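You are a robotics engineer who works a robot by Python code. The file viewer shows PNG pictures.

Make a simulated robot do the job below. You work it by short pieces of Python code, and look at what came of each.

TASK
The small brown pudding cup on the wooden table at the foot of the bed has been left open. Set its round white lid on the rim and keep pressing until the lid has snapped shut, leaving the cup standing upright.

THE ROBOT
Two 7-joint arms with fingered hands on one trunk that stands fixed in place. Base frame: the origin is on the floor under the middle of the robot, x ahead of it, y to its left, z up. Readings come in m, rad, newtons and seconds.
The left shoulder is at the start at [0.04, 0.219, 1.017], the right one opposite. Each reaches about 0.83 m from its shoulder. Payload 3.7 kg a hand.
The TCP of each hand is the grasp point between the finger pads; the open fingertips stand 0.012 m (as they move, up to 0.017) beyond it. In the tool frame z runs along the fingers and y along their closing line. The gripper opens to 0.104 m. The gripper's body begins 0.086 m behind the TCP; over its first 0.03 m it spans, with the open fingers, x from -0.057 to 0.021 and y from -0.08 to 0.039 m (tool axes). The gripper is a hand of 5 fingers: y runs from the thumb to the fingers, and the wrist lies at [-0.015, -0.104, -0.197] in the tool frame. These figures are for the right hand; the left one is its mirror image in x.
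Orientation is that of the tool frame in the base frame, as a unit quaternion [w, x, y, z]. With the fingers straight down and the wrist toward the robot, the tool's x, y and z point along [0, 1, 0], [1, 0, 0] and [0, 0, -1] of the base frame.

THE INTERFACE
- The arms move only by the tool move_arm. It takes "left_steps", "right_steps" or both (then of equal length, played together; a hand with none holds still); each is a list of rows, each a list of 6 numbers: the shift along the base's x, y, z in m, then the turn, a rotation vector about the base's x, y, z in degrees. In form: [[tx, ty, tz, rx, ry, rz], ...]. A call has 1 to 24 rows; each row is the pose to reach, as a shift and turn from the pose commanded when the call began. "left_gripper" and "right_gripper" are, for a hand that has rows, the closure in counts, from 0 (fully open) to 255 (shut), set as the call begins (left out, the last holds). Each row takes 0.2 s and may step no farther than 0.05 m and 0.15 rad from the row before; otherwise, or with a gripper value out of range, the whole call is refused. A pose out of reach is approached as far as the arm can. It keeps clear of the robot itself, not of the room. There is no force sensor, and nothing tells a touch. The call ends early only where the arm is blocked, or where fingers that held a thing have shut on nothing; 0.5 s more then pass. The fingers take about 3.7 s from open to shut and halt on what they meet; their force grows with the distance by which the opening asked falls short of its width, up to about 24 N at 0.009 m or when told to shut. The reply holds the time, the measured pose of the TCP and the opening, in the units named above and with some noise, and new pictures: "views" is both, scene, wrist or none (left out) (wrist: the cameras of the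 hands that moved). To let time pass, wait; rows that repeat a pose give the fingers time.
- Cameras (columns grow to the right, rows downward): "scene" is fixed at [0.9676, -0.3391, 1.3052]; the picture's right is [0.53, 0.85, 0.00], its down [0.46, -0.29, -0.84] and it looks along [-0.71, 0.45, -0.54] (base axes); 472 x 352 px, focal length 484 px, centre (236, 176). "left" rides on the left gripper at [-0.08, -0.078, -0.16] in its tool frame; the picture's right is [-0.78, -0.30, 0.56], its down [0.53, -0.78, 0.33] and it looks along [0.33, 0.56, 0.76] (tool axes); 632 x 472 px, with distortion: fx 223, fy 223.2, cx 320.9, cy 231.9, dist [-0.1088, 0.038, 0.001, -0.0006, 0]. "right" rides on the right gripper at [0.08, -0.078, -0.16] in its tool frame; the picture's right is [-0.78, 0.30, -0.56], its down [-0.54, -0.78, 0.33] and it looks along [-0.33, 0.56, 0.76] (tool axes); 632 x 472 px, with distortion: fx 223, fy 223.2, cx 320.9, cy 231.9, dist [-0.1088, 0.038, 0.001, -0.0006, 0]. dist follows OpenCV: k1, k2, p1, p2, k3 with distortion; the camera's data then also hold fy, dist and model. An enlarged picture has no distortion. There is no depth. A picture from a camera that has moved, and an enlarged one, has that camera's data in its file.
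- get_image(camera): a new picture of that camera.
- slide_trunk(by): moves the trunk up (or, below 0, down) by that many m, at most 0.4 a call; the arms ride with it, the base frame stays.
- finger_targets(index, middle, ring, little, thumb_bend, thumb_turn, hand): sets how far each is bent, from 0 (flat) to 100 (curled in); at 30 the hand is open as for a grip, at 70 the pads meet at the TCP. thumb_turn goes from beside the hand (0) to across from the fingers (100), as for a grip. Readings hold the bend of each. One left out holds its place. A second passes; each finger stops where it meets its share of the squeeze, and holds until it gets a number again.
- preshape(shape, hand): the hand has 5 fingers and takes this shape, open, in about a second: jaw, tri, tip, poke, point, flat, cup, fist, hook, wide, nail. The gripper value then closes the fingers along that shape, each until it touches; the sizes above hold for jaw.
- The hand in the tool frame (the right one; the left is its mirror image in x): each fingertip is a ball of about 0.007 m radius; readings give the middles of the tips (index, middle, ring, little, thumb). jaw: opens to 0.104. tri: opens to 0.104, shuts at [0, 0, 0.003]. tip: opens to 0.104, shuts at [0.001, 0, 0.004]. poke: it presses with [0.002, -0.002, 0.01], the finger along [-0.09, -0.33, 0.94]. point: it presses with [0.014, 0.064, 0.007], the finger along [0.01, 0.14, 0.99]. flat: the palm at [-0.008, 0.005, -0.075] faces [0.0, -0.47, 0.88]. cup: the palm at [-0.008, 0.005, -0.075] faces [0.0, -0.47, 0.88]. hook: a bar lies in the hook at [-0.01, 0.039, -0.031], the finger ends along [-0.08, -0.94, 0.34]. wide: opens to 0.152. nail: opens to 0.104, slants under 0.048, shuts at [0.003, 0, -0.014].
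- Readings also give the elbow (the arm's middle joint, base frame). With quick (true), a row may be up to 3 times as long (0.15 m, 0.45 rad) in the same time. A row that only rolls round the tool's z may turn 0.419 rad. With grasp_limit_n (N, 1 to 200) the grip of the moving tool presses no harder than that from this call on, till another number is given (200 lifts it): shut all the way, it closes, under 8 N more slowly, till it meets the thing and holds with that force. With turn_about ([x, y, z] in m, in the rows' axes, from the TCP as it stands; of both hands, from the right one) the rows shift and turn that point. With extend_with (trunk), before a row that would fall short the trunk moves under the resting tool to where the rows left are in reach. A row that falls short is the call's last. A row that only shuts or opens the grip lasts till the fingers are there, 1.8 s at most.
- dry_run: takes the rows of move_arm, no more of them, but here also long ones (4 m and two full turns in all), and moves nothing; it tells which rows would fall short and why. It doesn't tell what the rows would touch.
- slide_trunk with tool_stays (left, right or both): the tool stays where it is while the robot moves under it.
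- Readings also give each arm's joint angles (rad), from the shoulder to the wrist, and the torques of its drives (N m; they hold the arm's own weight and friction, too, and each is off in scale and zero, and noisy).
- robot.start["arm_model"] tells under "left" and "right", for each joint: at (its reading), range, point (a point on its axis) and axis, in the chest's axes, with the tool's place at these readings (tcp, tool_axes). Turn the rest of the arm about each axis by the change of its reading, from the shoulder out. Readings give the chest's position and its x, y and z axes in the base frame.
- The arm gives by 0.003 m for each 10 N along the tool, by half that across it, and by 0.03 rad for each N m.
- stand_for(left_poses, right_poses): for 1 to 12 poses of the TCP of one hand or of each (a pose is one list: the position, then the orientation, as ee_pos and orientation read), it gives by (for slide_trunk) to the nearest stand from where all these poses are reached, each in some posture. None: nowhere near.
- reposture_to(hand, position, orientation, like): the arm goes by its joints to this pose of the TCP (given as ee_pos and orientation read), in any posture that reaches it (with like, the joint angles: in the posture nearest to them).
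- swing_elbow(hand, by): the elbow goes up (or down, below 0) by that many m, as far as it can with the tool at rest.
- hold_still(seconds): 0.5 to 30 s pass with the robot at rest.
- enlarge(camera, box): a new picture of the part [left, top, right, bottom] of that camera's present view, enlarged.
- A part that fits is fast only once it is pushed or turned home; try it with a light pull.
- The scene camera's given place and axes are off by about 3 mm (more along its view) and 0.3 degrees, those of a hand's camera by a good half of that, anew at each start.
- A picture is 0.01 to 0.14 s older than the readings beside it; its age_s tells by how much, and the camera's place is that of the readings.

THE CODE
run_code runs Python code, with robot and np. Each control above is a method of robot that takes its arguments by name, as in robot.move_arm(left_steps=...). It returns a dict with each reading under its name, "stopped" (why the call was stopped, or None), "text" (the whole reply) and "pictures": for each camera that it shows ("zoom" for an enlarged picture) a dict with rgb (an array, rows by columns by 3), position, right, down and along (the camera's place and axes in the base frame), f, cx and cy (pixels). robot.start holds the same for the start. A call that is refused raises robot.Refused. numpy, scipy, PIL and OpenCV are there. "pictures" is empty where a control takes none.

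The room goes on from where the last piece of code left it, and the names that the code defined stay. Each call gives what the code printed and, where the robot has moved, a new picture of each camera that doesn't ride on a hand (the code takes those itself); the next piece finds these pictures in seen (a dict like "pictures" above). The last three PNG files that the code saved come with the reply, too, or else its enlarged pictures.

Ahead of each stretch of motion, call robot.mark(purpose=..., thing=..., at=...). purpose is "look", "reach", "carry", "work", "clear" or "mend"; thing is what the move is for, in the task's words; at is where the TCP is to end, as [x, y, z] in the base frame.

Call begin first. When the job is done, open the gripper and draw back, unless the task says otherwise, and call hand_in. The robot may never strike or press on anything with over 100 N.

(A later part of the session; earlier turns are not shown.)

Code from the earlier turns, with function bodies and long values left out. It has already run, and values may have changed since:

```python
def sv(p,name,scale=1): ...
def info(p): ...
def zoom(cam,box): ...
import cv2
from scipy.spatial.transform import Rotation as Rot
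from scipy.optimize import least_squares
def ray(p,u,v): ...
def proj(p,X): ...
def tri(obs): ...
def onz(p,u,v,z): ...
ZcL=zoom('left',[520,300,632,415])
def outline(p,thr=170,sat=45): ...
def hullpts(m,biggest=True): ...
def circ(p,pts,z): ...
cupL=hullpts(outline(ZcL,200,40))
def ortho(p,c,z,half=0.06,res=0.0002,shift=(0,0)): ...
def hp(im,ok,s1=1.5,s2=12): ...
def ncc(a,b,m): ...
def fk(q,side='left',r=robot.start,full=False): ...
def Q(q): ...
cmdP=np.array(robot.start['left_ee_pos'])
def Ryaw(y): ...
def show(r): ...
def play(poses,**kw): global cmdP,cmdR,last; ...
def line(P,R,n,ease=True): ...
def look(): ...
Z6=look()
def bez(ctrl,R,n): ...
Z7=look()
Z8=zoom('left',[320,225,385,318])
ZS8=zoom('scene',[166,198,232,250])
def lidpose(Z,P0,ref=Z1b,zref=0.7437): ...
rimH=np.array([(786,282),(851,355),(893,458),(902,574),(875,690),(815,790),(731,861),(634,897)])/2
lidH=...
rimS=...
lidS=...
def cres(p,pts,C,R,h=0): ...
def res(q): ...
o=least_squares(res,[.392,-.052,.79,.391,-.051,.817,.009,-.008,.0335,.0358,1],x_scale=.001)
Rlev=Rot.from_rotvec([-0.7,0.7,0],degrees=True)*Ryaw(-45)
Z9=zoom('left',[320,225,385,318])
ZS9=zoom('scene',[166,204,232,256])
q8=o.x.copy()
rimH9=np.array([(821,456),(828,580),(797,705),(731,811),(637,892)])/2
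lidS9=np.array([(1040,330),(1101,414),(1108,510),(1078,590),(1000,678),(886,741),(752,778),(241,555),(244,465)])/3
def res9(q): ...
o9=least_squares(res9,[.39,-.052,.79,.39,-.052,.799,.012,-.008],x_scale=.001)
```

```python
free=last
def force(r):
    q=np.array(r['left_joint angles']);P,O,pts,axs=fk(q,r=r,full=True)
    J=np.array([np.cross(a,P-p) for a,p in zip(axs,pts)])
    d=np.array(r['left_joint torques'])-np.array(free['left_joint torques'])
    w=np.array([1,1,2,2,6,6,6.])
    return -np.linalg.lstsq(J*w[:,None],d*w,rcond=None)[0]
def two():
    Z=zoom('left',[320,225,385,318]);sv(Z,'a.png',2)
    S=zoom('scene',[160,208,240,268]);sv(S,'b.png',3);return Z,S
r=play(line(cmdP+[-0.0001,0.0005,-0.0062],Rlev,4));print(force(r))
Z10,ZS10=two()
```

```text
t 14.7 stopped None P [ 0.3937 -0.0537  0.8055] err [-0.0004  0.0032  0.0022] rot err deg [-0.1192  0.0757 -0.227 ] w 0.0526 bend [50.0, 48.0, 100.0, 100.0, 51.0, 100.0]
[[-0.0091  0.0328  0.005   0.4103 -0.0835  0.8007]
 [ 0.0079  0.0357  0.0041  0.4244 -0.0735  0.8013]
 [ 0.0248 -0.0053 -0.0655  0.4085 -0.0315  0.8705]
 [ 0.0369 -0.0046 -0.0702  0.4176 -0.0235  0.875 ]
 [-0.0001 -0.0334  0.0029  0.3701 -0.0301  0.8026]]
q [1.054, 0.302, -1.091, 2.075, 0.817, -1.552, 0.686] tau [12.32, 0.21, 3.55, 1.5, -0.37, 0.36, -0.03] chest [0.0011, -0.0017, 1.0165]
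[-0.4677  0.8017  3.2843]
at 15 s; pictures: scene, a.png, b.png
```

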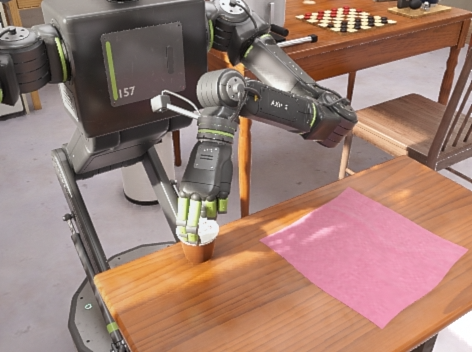

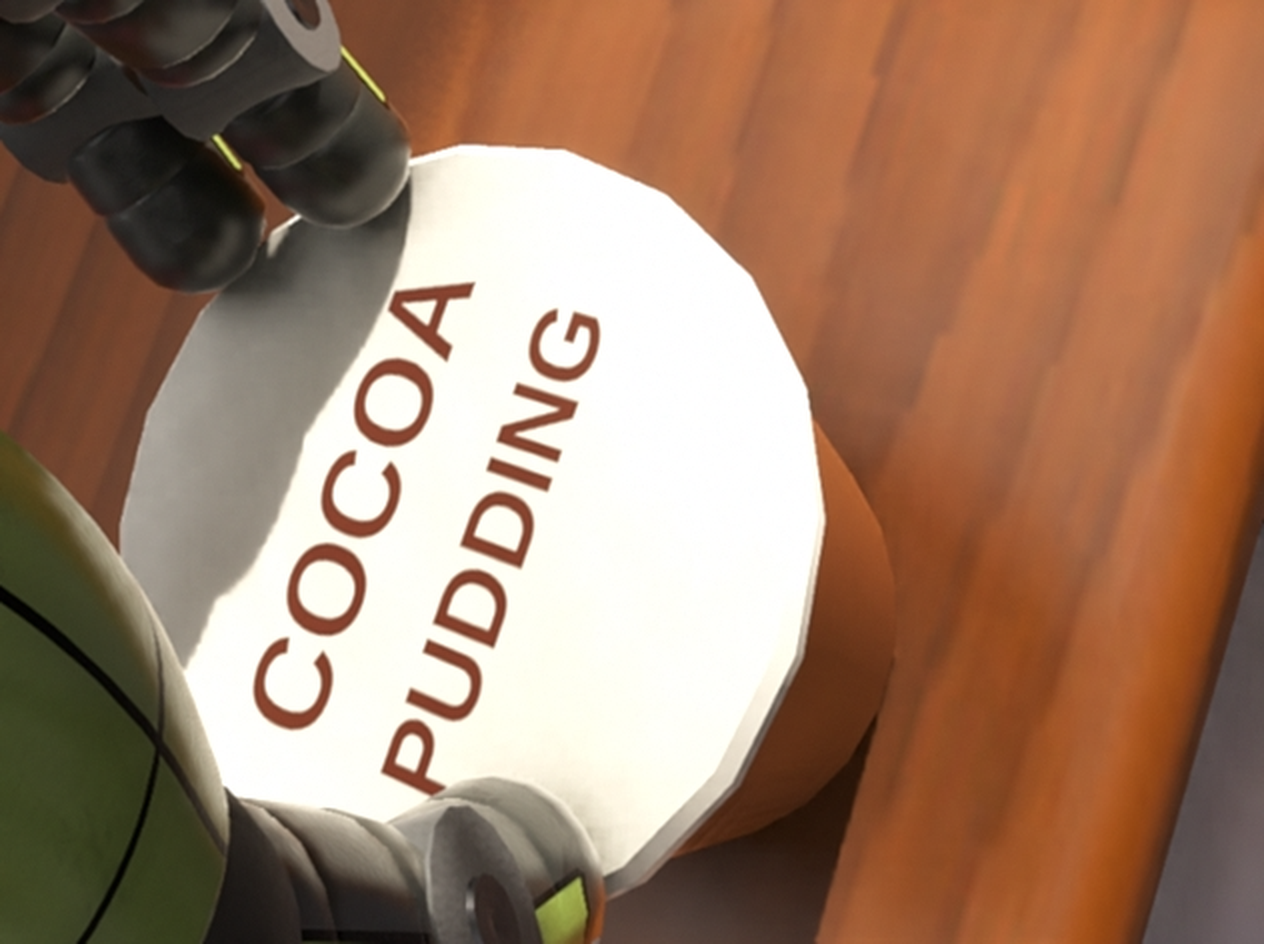

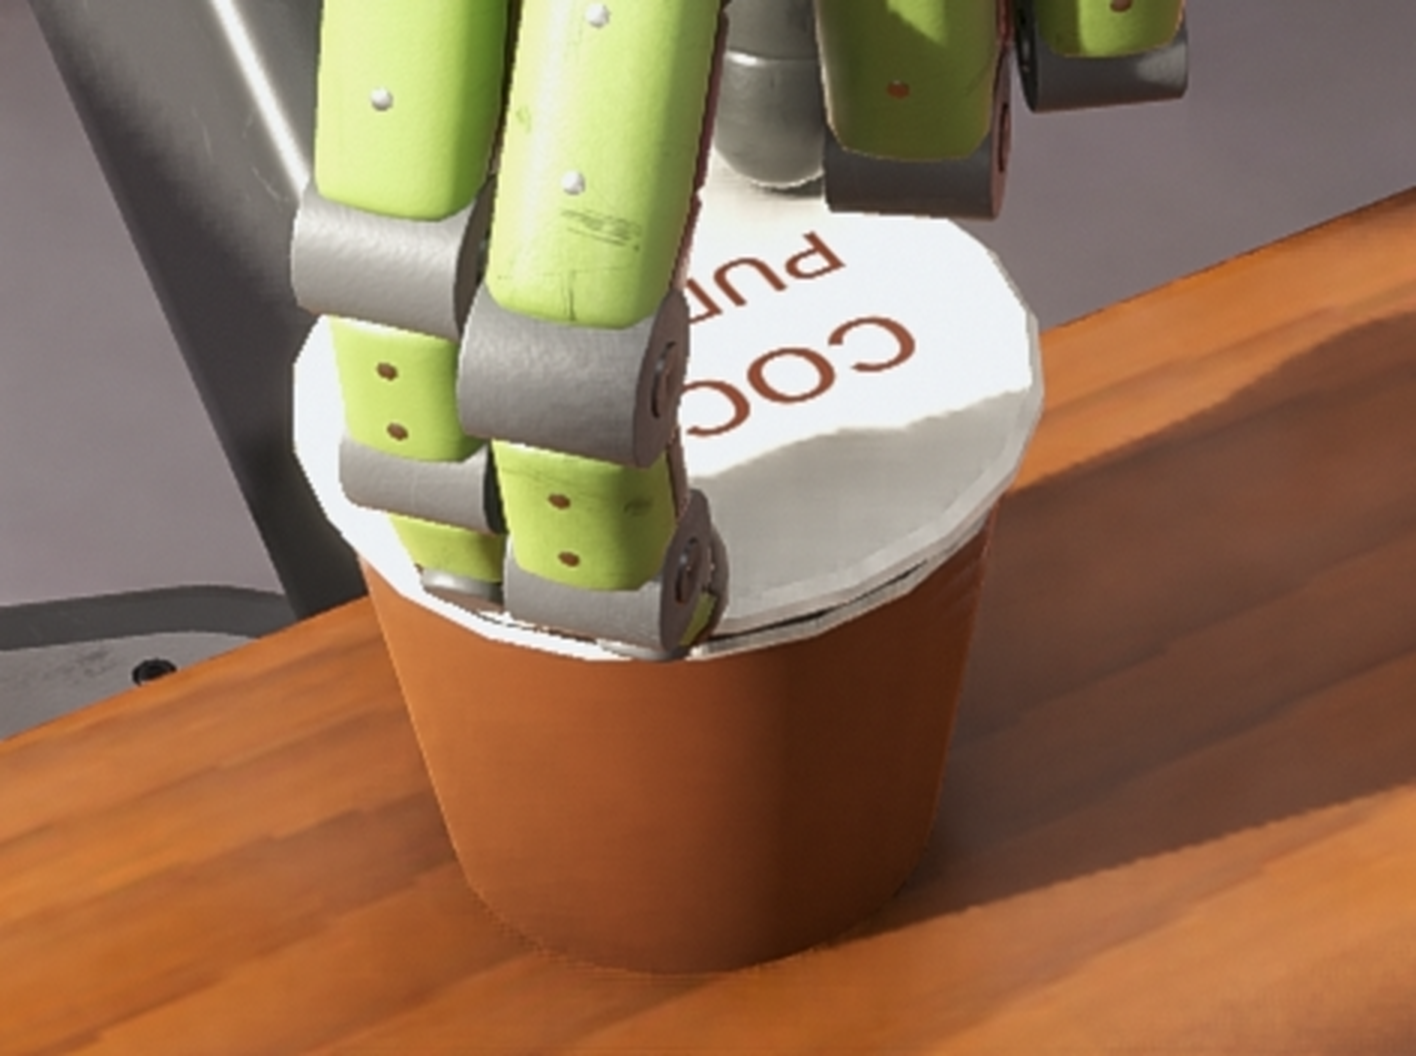

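```python
Pset=cmdP.copy()
robot.mark(purpose='work',thing='round white lid',at=[0.393,-0.055,0.80])
r=play(line(cmdP+[0,0,-0.006],Rlev,5));print(force(r))
Z11,ZS11=two()
```

```text
t 15.9 stopped None P [ 0.3939 -0.0555  0.8046] err [-0.0002  0.0014  0.0073] rot err deg [-0.3925 -0.1604 -0.0743] w 0.0524 bend [50.0, 48.0, 100.0, 100.0, 51.0, 100.0]
[[-0.0091  0.0328  0.005   0.4106 -0.0852  0.8   ]
 [ 0.009   0.0352  0.0044  0.4251 -0.0742  0.8003]
 [ 0.0248 -0.0053 -0.0655  0.4083 -0.033   0.8695]
 [ 0.0369 -0.0046 -0.0702  0.4174 -0.0249  0.874 ]
 [ 0.0011 -0.0335  0.0027  0.371  -0.0311  0.8016]]
q [1.047, 0.304, -1.094, 2.077, 0.808, -1.545, 0.686] tau [9.66, 0.34, 1.72, 0.79, 0.14, -0.24, -0.05] chest [0.0013, -0.0006, 1.0163]
[0.511  0.5496 8.8321]
at 16 s; pictures: scene, a.png, b.png
```

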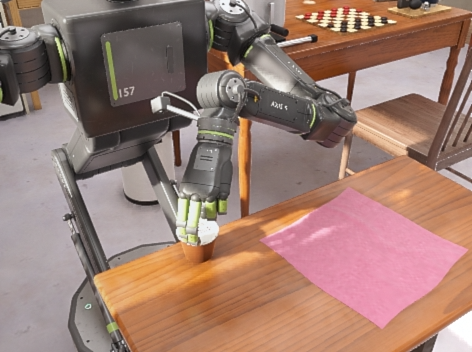

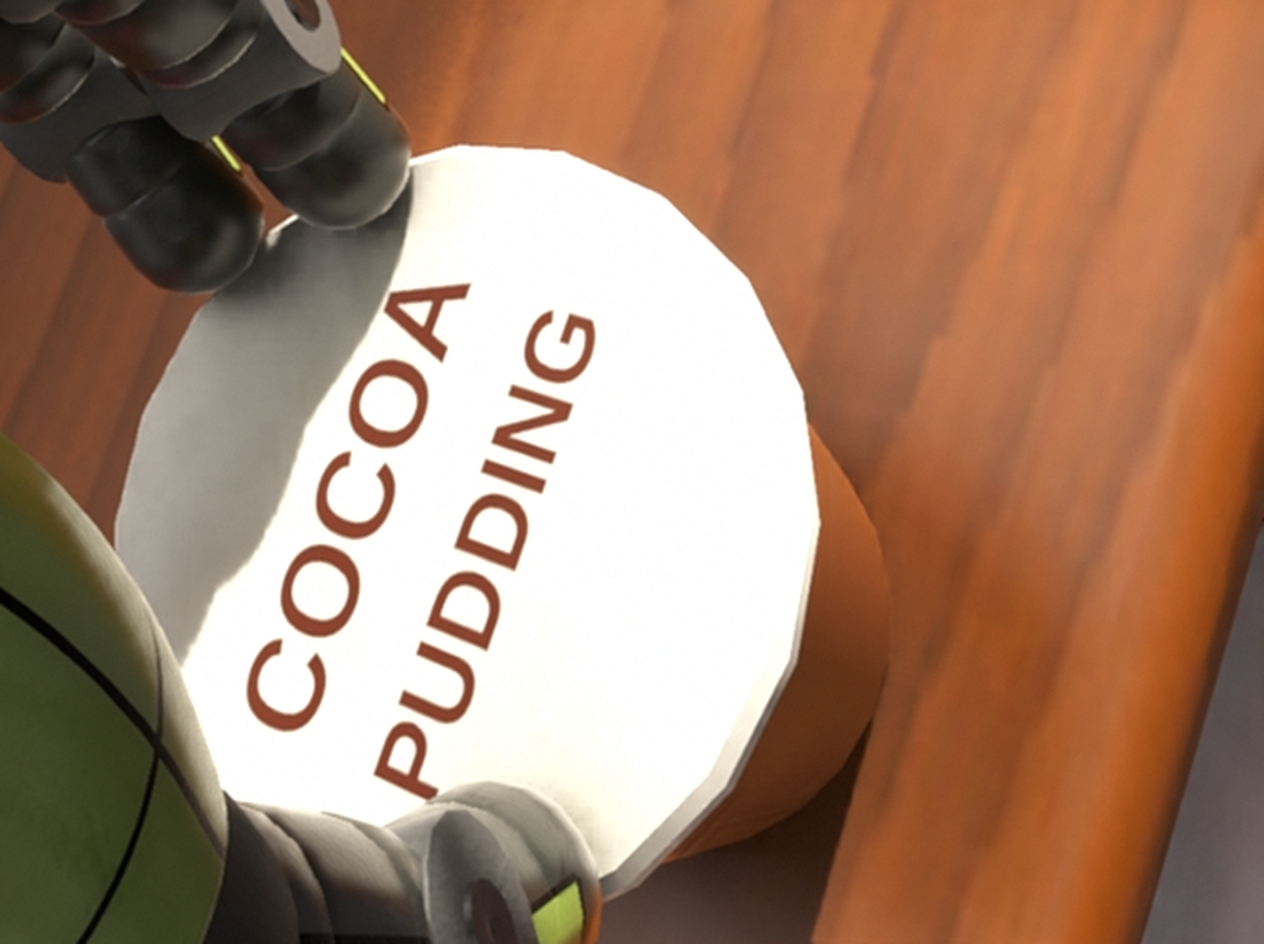

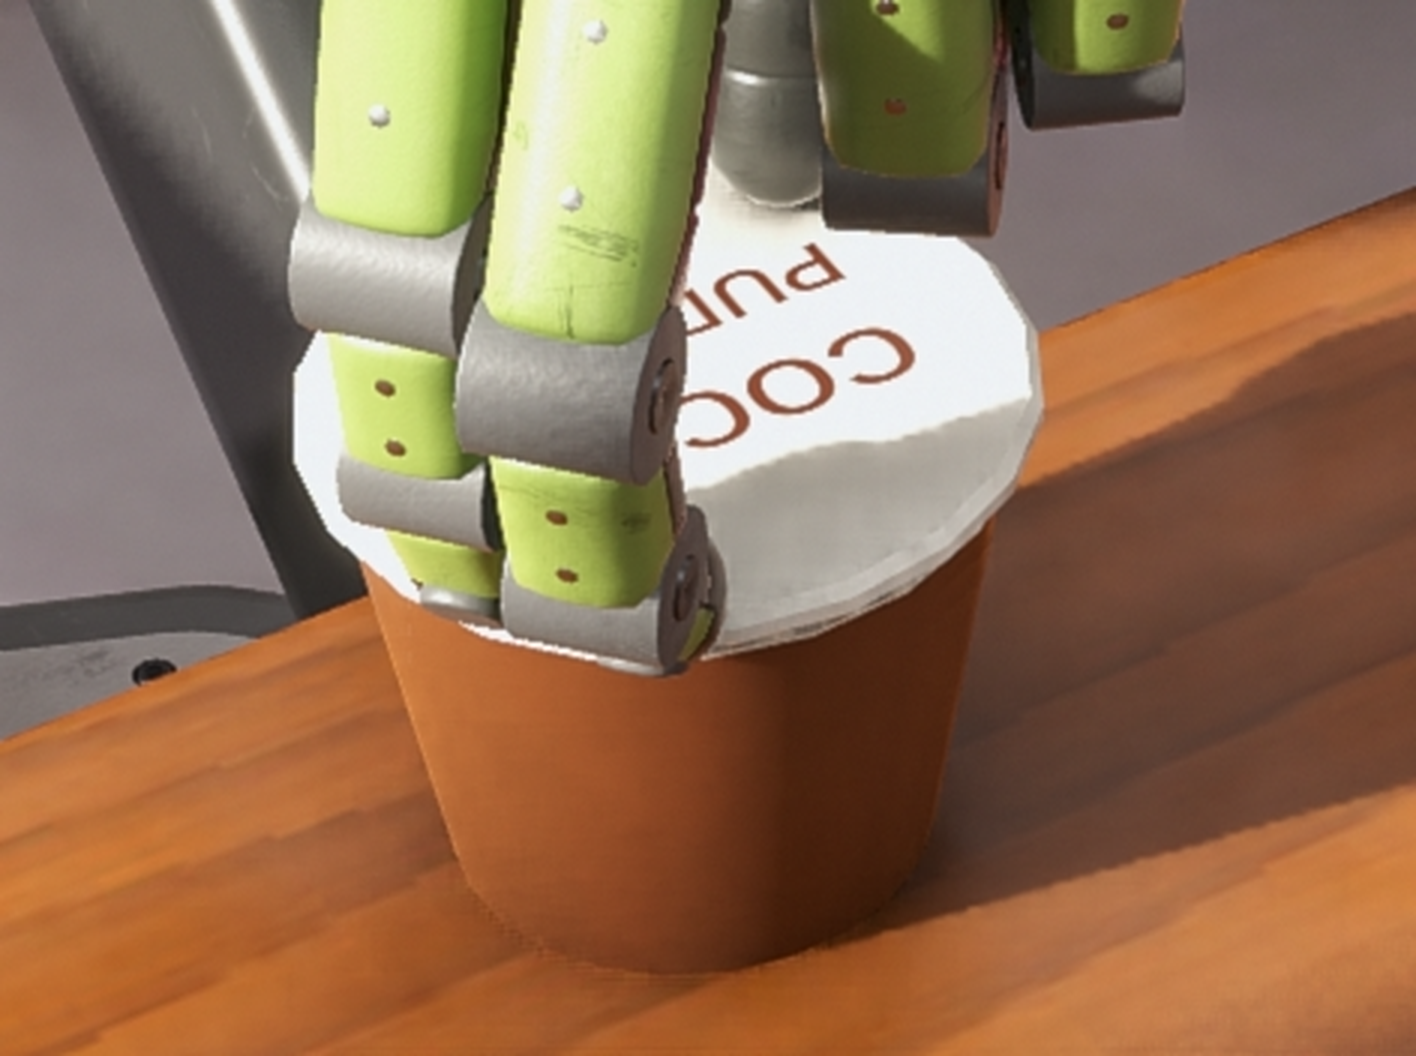

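```python
def shiftS(A,B,box=(235,72,310,145)):
    l,t,rr_,b=box
    f=lambda p:cv2.resize(p['rgb'].astype(np.float32).mean(2),None,fx=6,fy=6,interpolation=cv2.INTER_CUBIC)
    a,bb=f(A),f(B);m=cv2.matchTemplate(bb,a[t*6:b*6,l*6:rr_*6],cv2.TM_CCOEFF_NORMED);_,v,_,(x,y)=cv2.minMaxLoc(m)
    s=0.81/A['f']*1000
    return 'right mm %.2f, down(vertical) mm %.2f, ncc %.2f'%((x/6-l)*s,(y/6-t)*s/0.78,v)
r=play(line(cmdP+[0,0,-0.006],Rlev,5));print(force(r))
Z12,ZS12=two();bx=(245,102,310,138);print(shiftS(ZS10,ZS11,bx),shiftS(ZS10,ZS12,bx))
```

```text
t 17.0 stopped None P [ 0.3941 -0.056   0.8041] err [0.     0.0009 0.0128] rot err deg [-0.5165 -0.4599 -0.0717] w 0.0533 bend [51.0, 49.0, 100.0, 100.0, 49.0, 100.0]
[[-0.0099  0.0319  0.0037  0.4096 -0.0857  0.801 ]
 [ 0.0094  0.0347  0.0035  0.4252 -0.074   0.8009]
 [ 0.0248 -0.0053 -0.0655  0.4082 -0.0334  0.8691]
 [ 0.0369 -0.0046 -0.0702  0.4173 -0.0252  0.8736]
 [ 0.0011 -0.0335  0.0027  0.3712 -0.0316  0.801 ]]
q [1.045, 0.304, -1.094, 2.075, 0.803, -1.539, 0.684] tau [4.59, 1.66, -0.78, -0.85, 0.39, -0.7, -0.16] chest [-0.0002, -0.0007, 1.0169]
[-1.1642  2.7042 18.6938]
right mm -0.05, down(vertical) mm 1.40, ncc 1.00 right mm -0.10, down(vertical) mm 1.46, ncc 1.00
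at 17 s; pictures: scene, a.png, b.png
```

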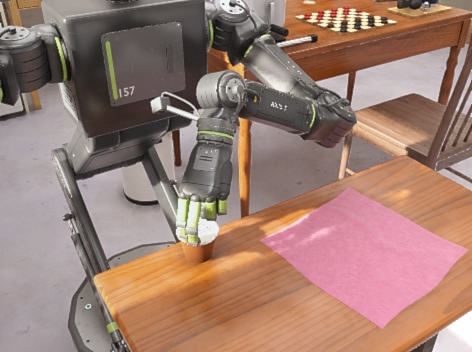

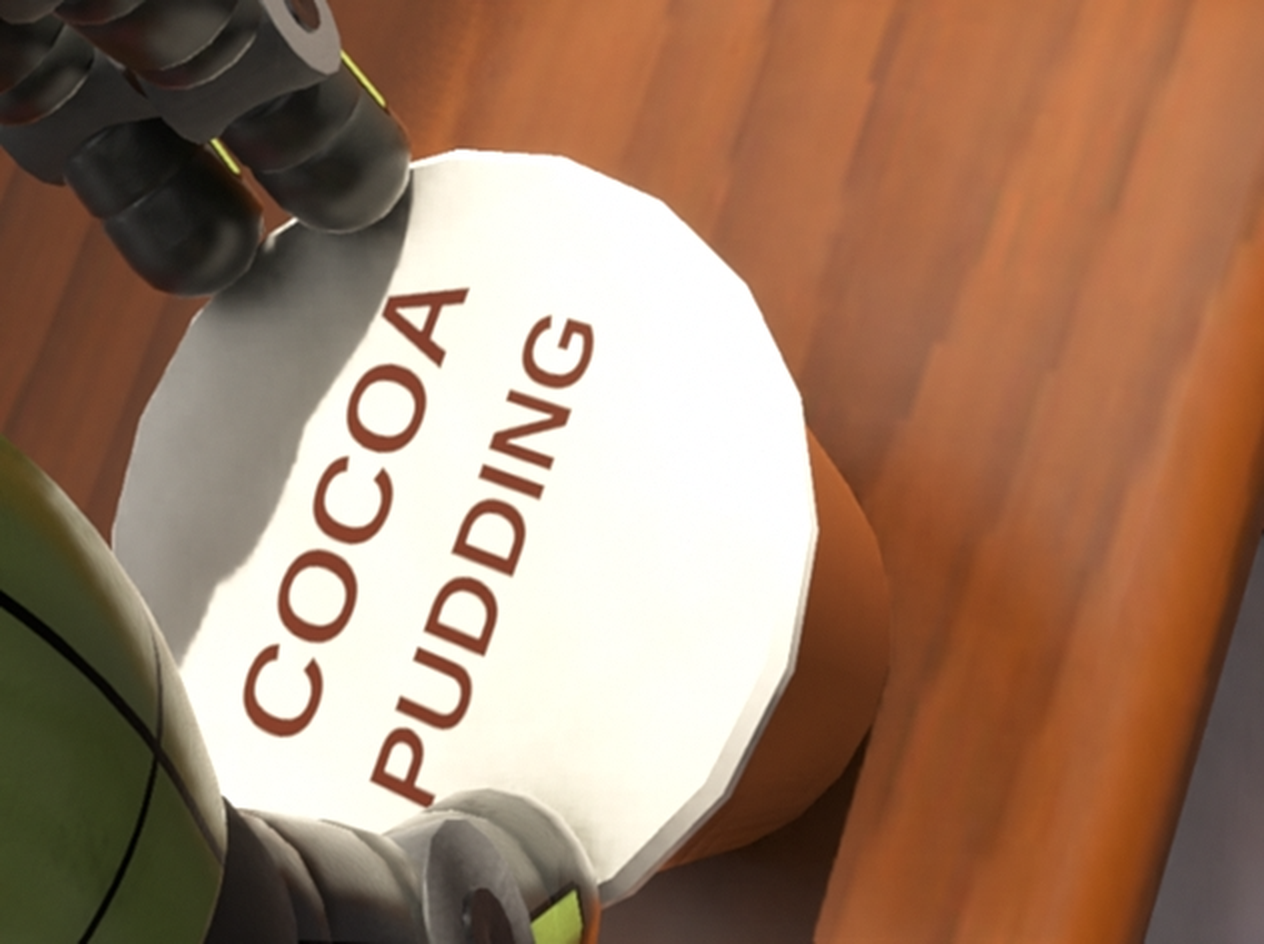

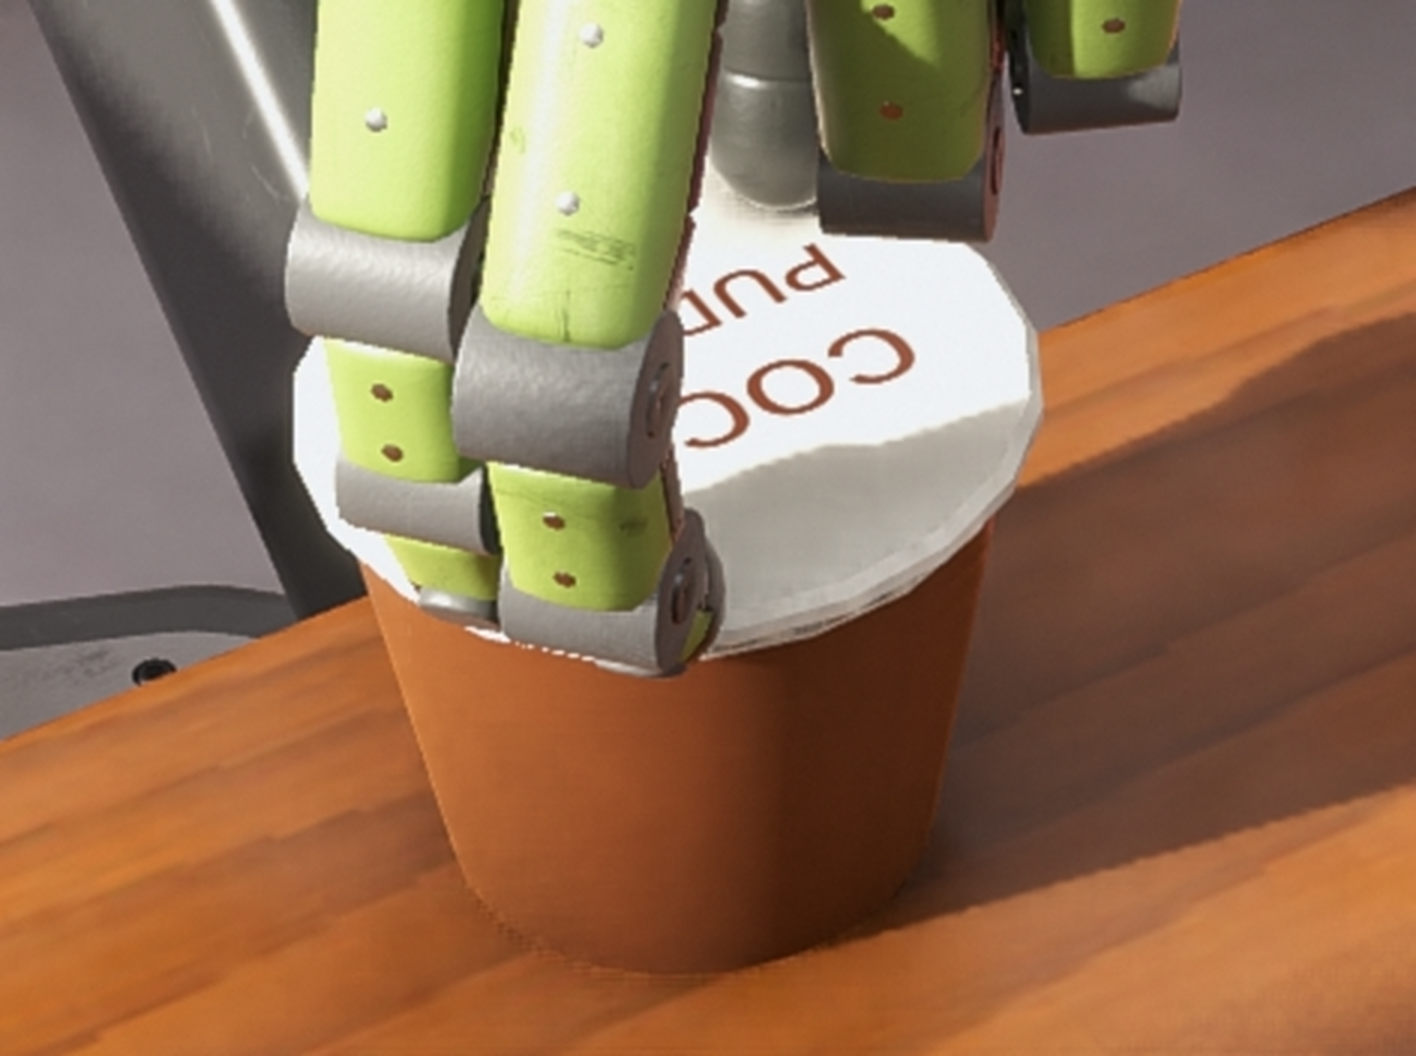

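```python
robot.mark(purpose='work',thing='round white lid',at=[0.394,-0.056,0.808])
r=play(line([cmdP[0],cmdP[1],0.8085],Rlev,7));print(force(r))
Z13,ZS13=two();print('lid',shiftS(ZS12,ZS13,bx),'cup',shiftS(ZS12,ZS13,(215,295,300,332)))
```

```text
t 18.7 stopped None P [ 0.3919 -0.0542  0.8088] err [-0.0022  0.0027  0.0003] rot err deg [-0.0134  0.1195 -0.2279] w 0.0516 bend [51.0, 47.0, 100.0, 100.0, 52.0, 100.0]
[[-0.0099  0.0319  0.0037  0.4073 -0.0839  0.8052]
 [ 0.0082  0.0361  0.0034  0.4231 -0.0741  0.8052]
 [ 0.0248 -0.0053 -0.0655  0.4067 -0.0322  0.8738]
 [ 0.0369 -0.0046 -0.0702  0.4159 -0.0241  0.8783]
 [ 0.0004 -0.0329  0.0032  0.369  -0.0306  0.8056]]
q [1.058, 0.298, -1.084, 2.079, 0.824, -1.564, 0.689] tau [15.13, -0.97, 4.98, 2.08, -0.41, 0.43, 0.02] chest [0.0014, -0.0019, 1.017]
[ 0.7343 -1.0102 -2.0393]
lid right mm -0.95, down(vertical) mm -4.88, ncc 0.84 cup right mm 2.43, down(vertical) mm -0.43, ncc 0.92
at 19 s; pictures: scene, a.png, b.png
```

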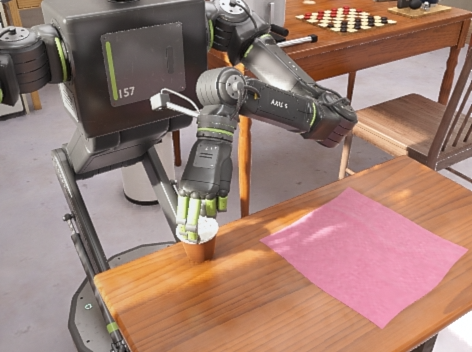

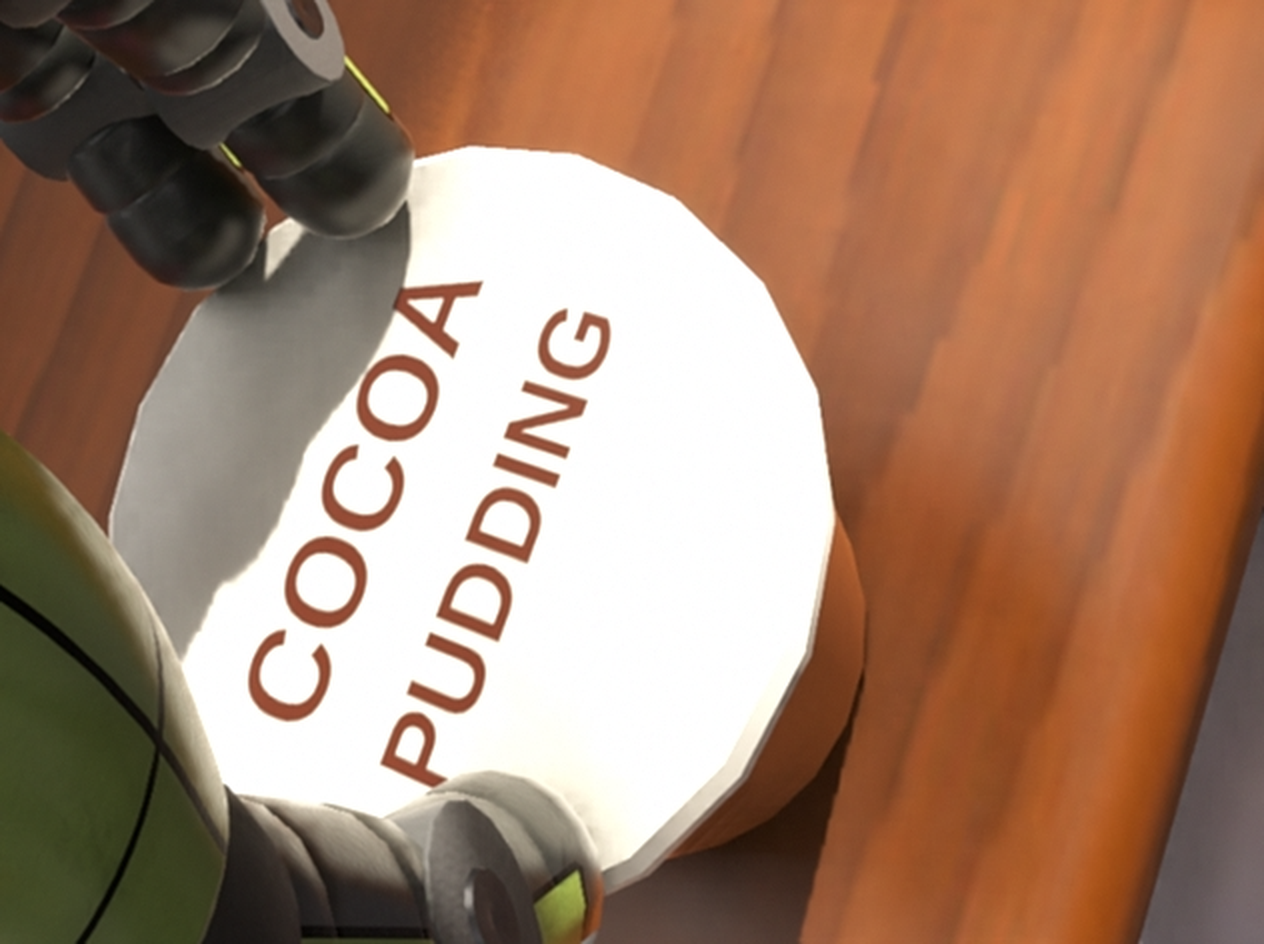

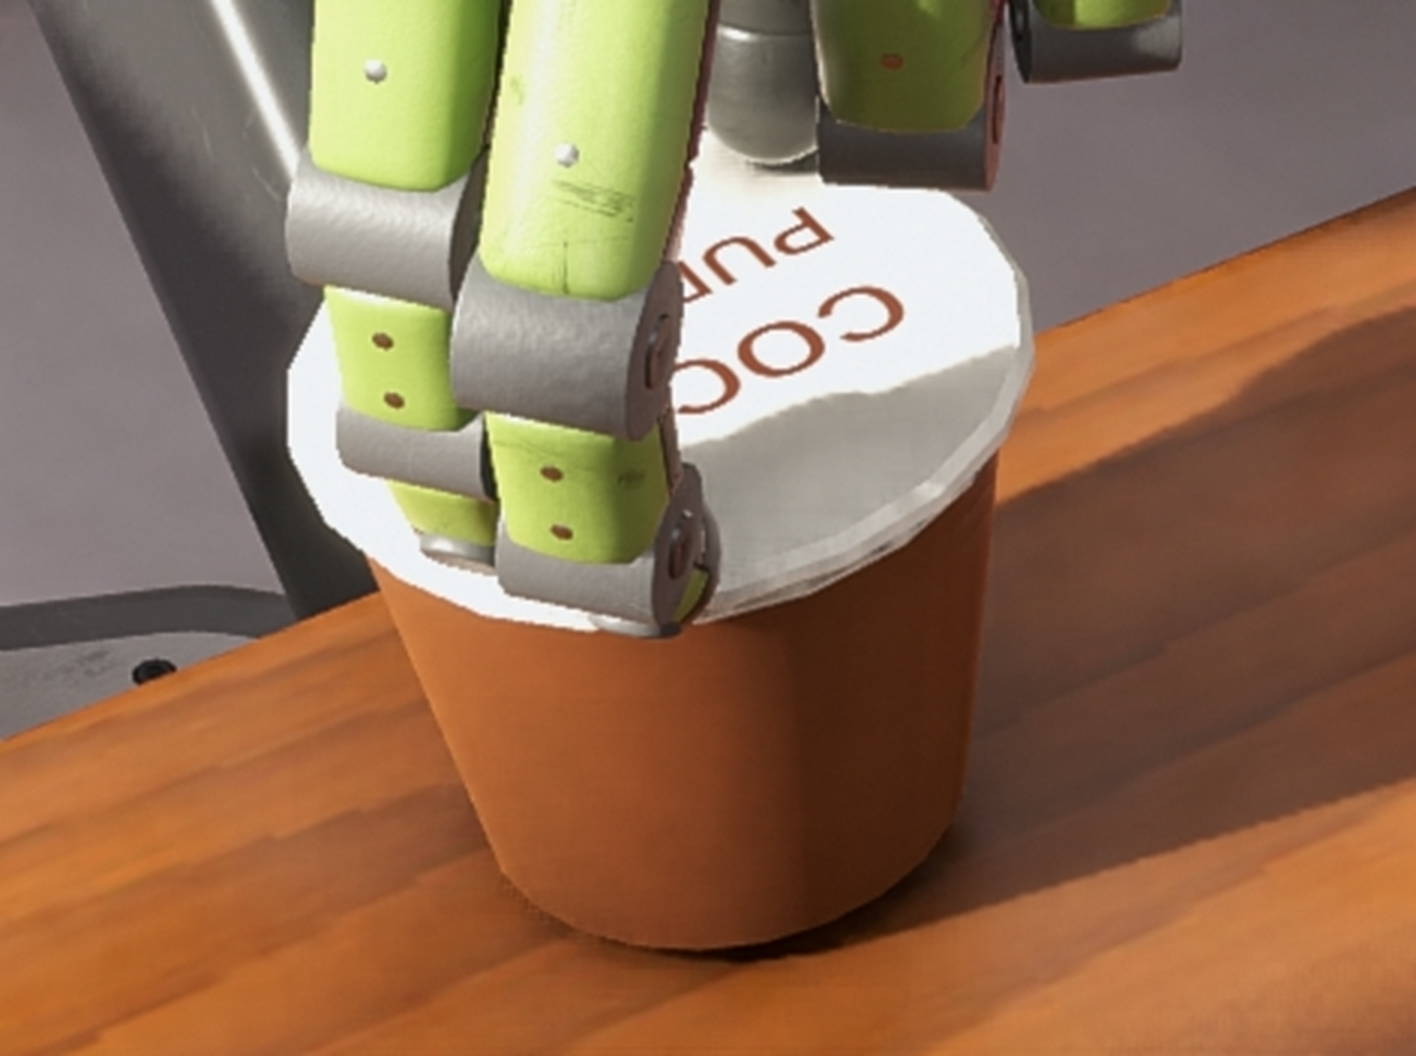

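```python
robot.mark(purpose='work',thing='pudding cup with its lid',at=[0.395,-0.053,0.804])
r=play(line([cmdP[0]+0.002,cmdP[1]+0.002,0.8015],Rlev,5));print(force(r))
Z14,ZS14=two();print('lid',shiftS(ZS12,ZS14,bx),'cup',shiftS(ZS12,ZS14,(215,295,300,332)))
```

```text
t 20.0 stopped None P [ 0.3932 -0.0531  0.8047] err [-0.0029  0.0018  0.0032] rot err deg [-0.3308 -0.012  -0.2252] w 0.0516 bend [51.0, 48.0, 100.0, 100.0, 52.0, 100.0]
[[-0.0083  0.0311  0.0038  0.4092 -0.0811  0.8012]
 [ 0.0082  0.0361  0.0034  0.4244 -0.073   0.8013]
 [ 0.0248 -0.0053 -0.0655  0.4079 -0.0307  0.8696]
 [ 0.0369 -0.0046 -0.0702  0.417  -0.0226  0.8741]
 [ 0.0004 -0.0329  0.0032  0.3703 -0.0295  0.8014]]
q [1.047, 0.309, -1.086, 2.077, 0.817, -1.546, 0.679] tau [11.67, 0.78, 3.54, 1.08, -0.46, -0.03, -0.1] chest [0.0019, -0.0015, 1.0165]
[-0.8676 -0.7417  4.0162]
lid right mm 1.24, down(vertical) mm -0.06, ncc 0.99 cup right mm 1.24, down(vertical) mm 0.00, ncc 0.99
at 20 s; pictures: scene, a.png, b.png
```

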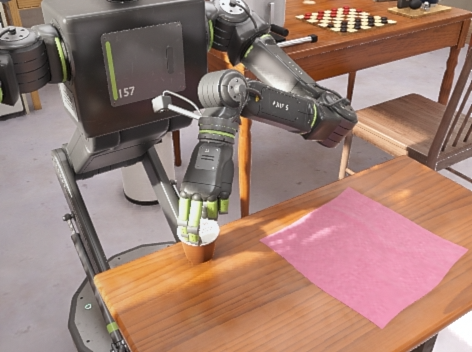

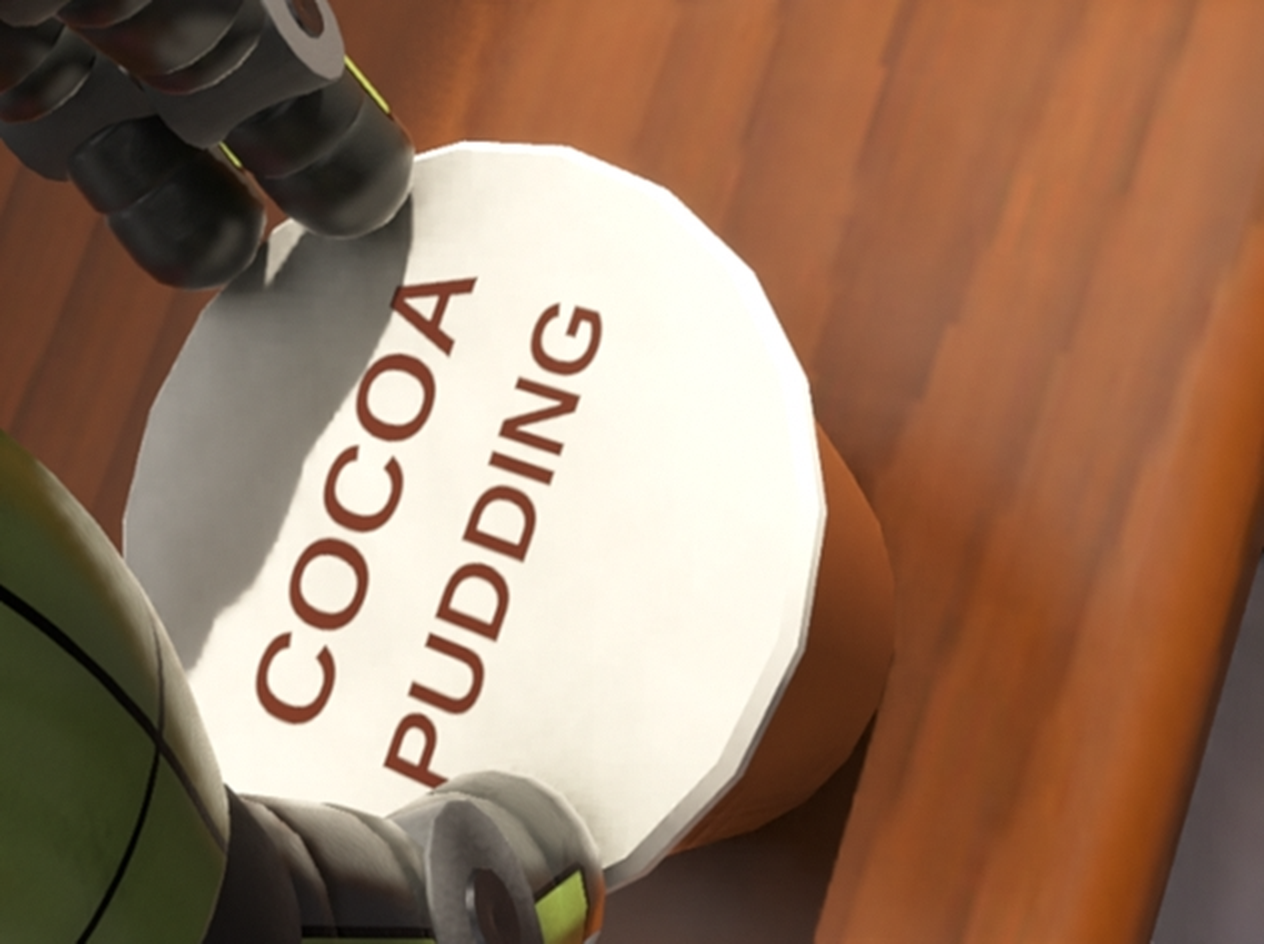

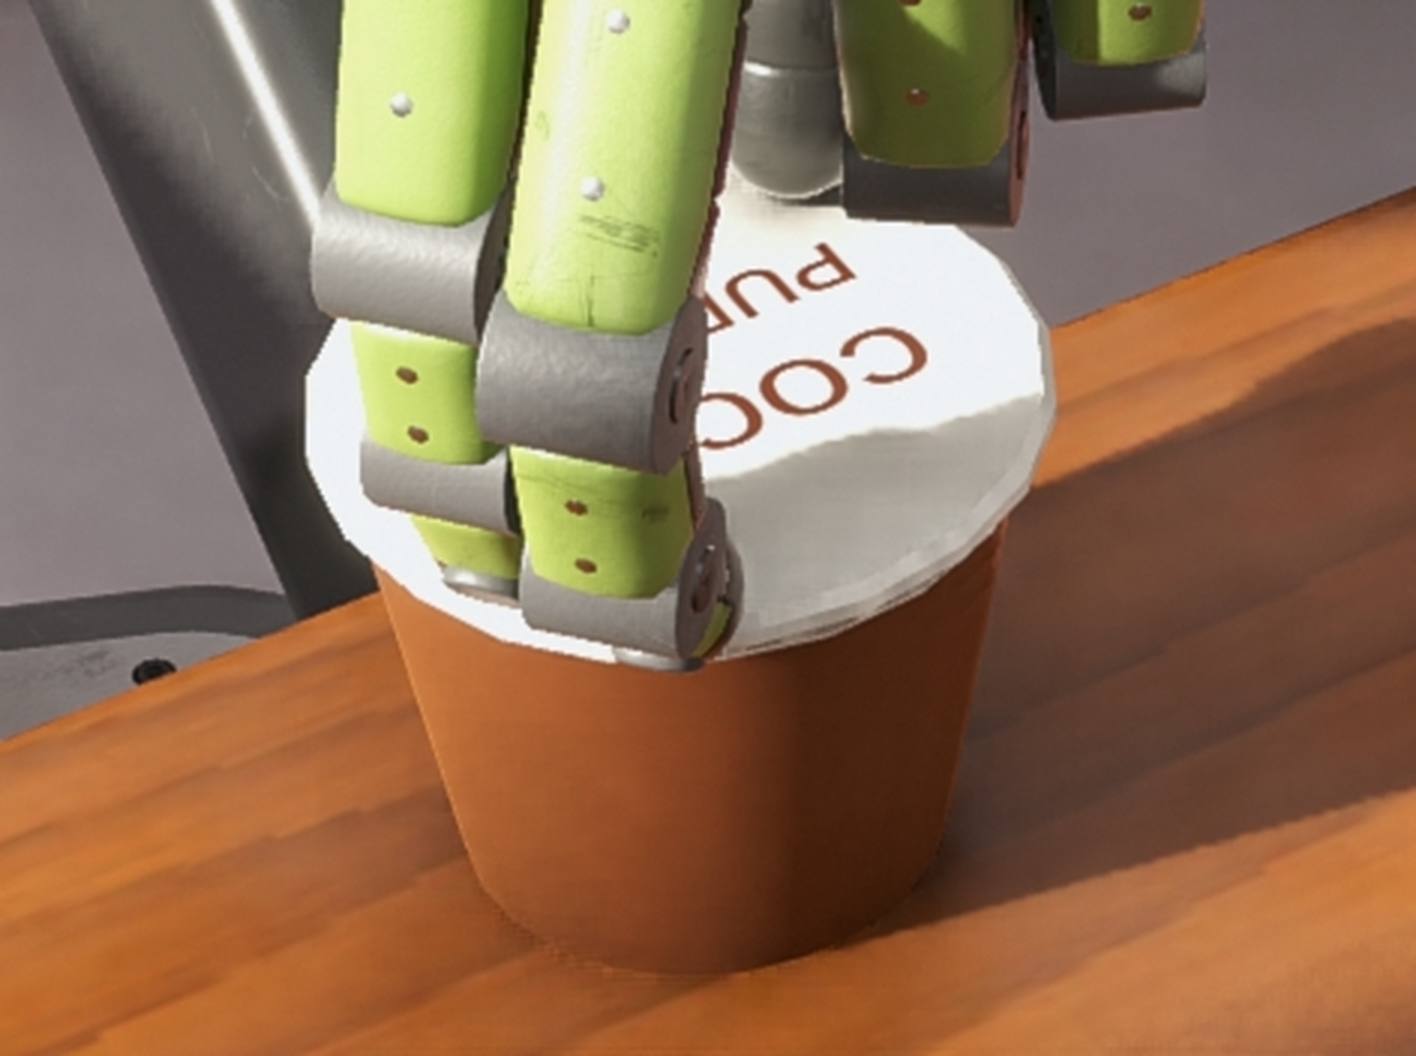

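```python
robot.mark(purpose='clear',thing='pudding cup with its lid',at=[0.45,0.05,0.93])
Pe=cmdP+[-0.0005,0,0.0028]
r=play([(Pe,Rlev)]*3,left_gripper=0)
if r['left_width']>0.072:
    r=play(bez([Pe+[0,0,0.07],[0.42,-0.01,0.915],[0.45,0.05,0.93]],Ryaw(-35),9),views='wrist')
    ZS15=zoom('scene',[160,208,240,268]);sv(ZS15,'b.png',3)
    print('lid',shiftS(ZS14,ZS15,bx),'cup',shiftS(ZS14,ZS15,(215,295,300,332)))
    sv(r['pictures']['left'],'a.png',2)
```

```text
t 21.1 stopped None P [ 0.3941 -0.0523  0.8058] err [-0.0015  0.0026  0.0015] rot err deg [-0.1197  0.0767 -0.1833] w 0.1025 bend [32.0, 30.0, 96.0, 98.0, 30.0, 97.0]
[[-0.0086  0.0555  0.004   0.4271 -0.0978  0.802 ]
 [ 0.0081  0.0583  0.0041  0.4409 -0.088   0.8016]
 [ 0.0246 -0.0071 -0.0561  0.4073 -0.0291  0.8614]
 [ 0.0376 -0.0083 -0.0637  0.4158 -0.019   0.8687]
 [ 0.0002 -0.0585  0.002   0.353  -0.0107  0.8038]]
q [1.051, 0.307, -1.086, 2.075, 0.82, -1.552, 0.679] tau [14.83, -0.8, 4.6, 1.89, -0.4, 0.41, 0.0] chest [0.0019, -0.0008, 1.0169]
t 23.3 stopped None P [0.4491 0.0528 0.9318] err [-0.0009  0.0028  0.0018] rot err deg [-0.2563 -0.0042 -0.0755] w 0.102 bend [30.0, 30.0, 95.0, 96.0, 30.0, 97.0]
[[-0.0093  0.0586  0.0025  0.4917  0.0115  0.9295]
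 [ 0.0081  0.0583  0.0041  0.5015  0.0259  0.9278]
 [ 0.0256 -0.0068 -0.0551  0.4582  0.0779  0.9868]
 [ 0.0371 -0.0085 -0.0622  0.4635  0.0883  0.9938]
 [ 0.0002 -0.0585  0.002   0.4013  0.0866  0.9296]]
q [1.265, 0.461, -0.791, 2.011, 1.103, -1.761, 0.62] tau [16.27, 0.7, 4.62, 0.44, -0.33, 0.37, 0.03] chest [0.002, -0.0004, 1.0169]
lid right mm -0.05, down(vertical) mm 0.00, ncc 1.00 cup right mm 0.10, down(vertical) mm 0.06, ncc 1.00
at 23 s; pictures: scene, b.png, a.png
```

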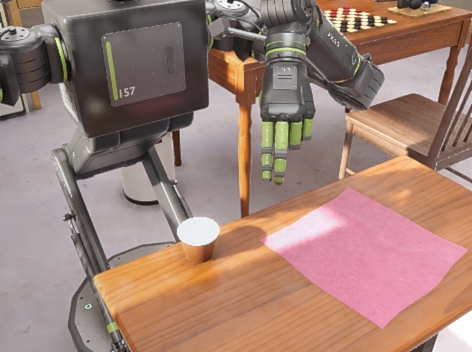

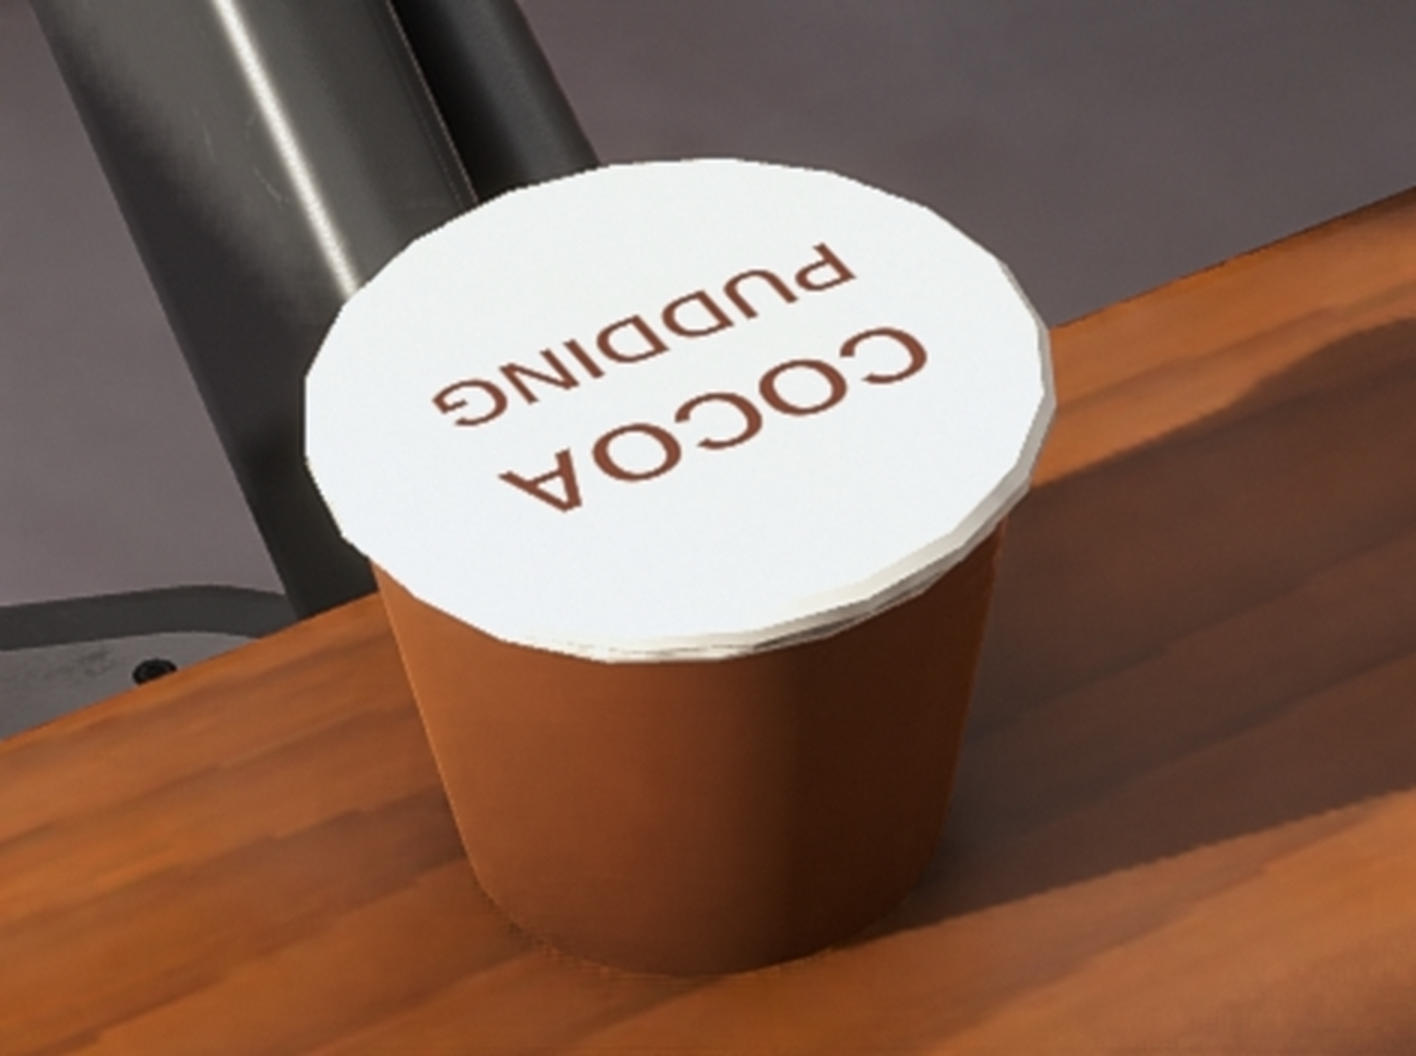

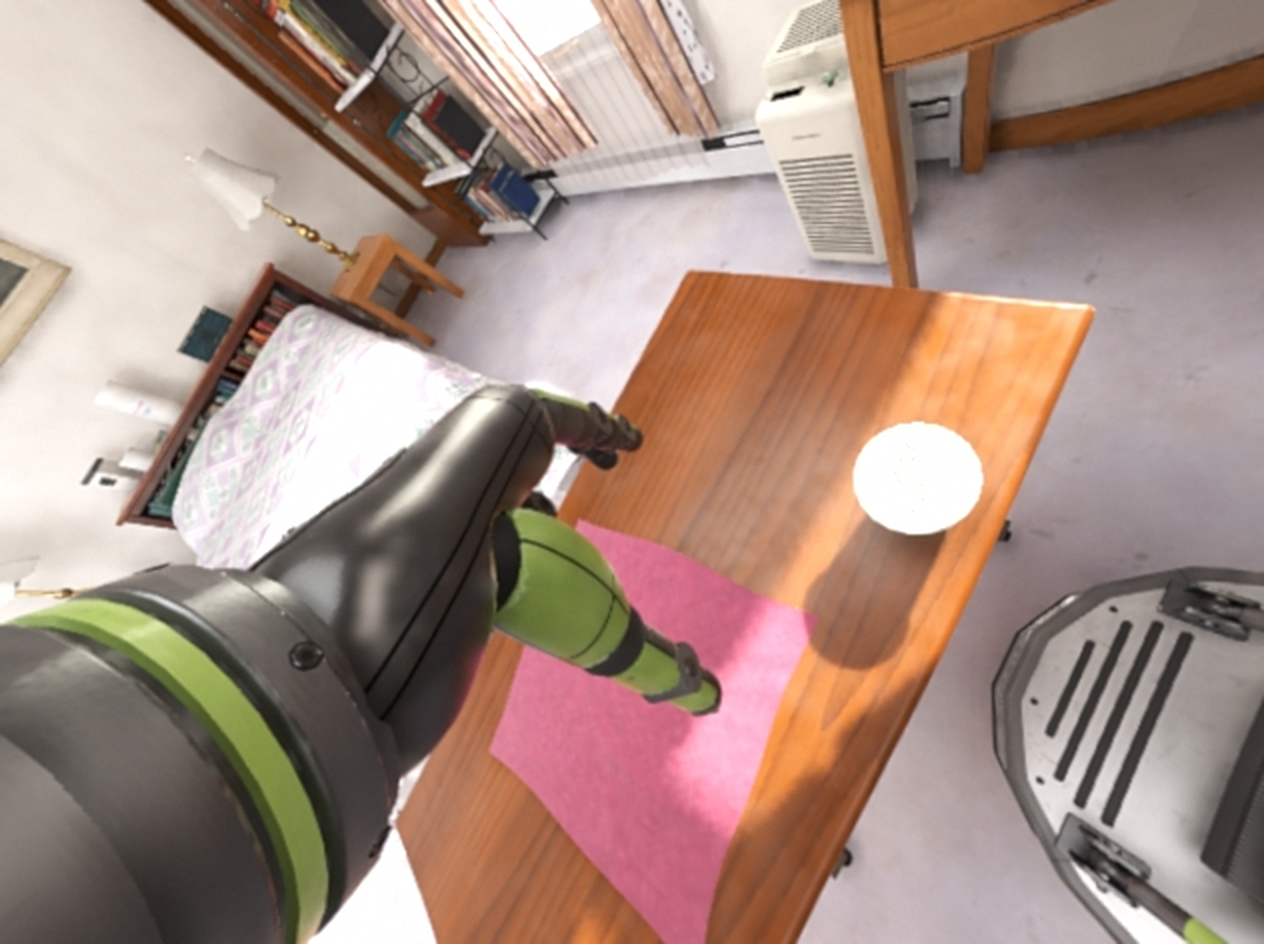

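Request:
hand_in()

```text
Handed in.
```

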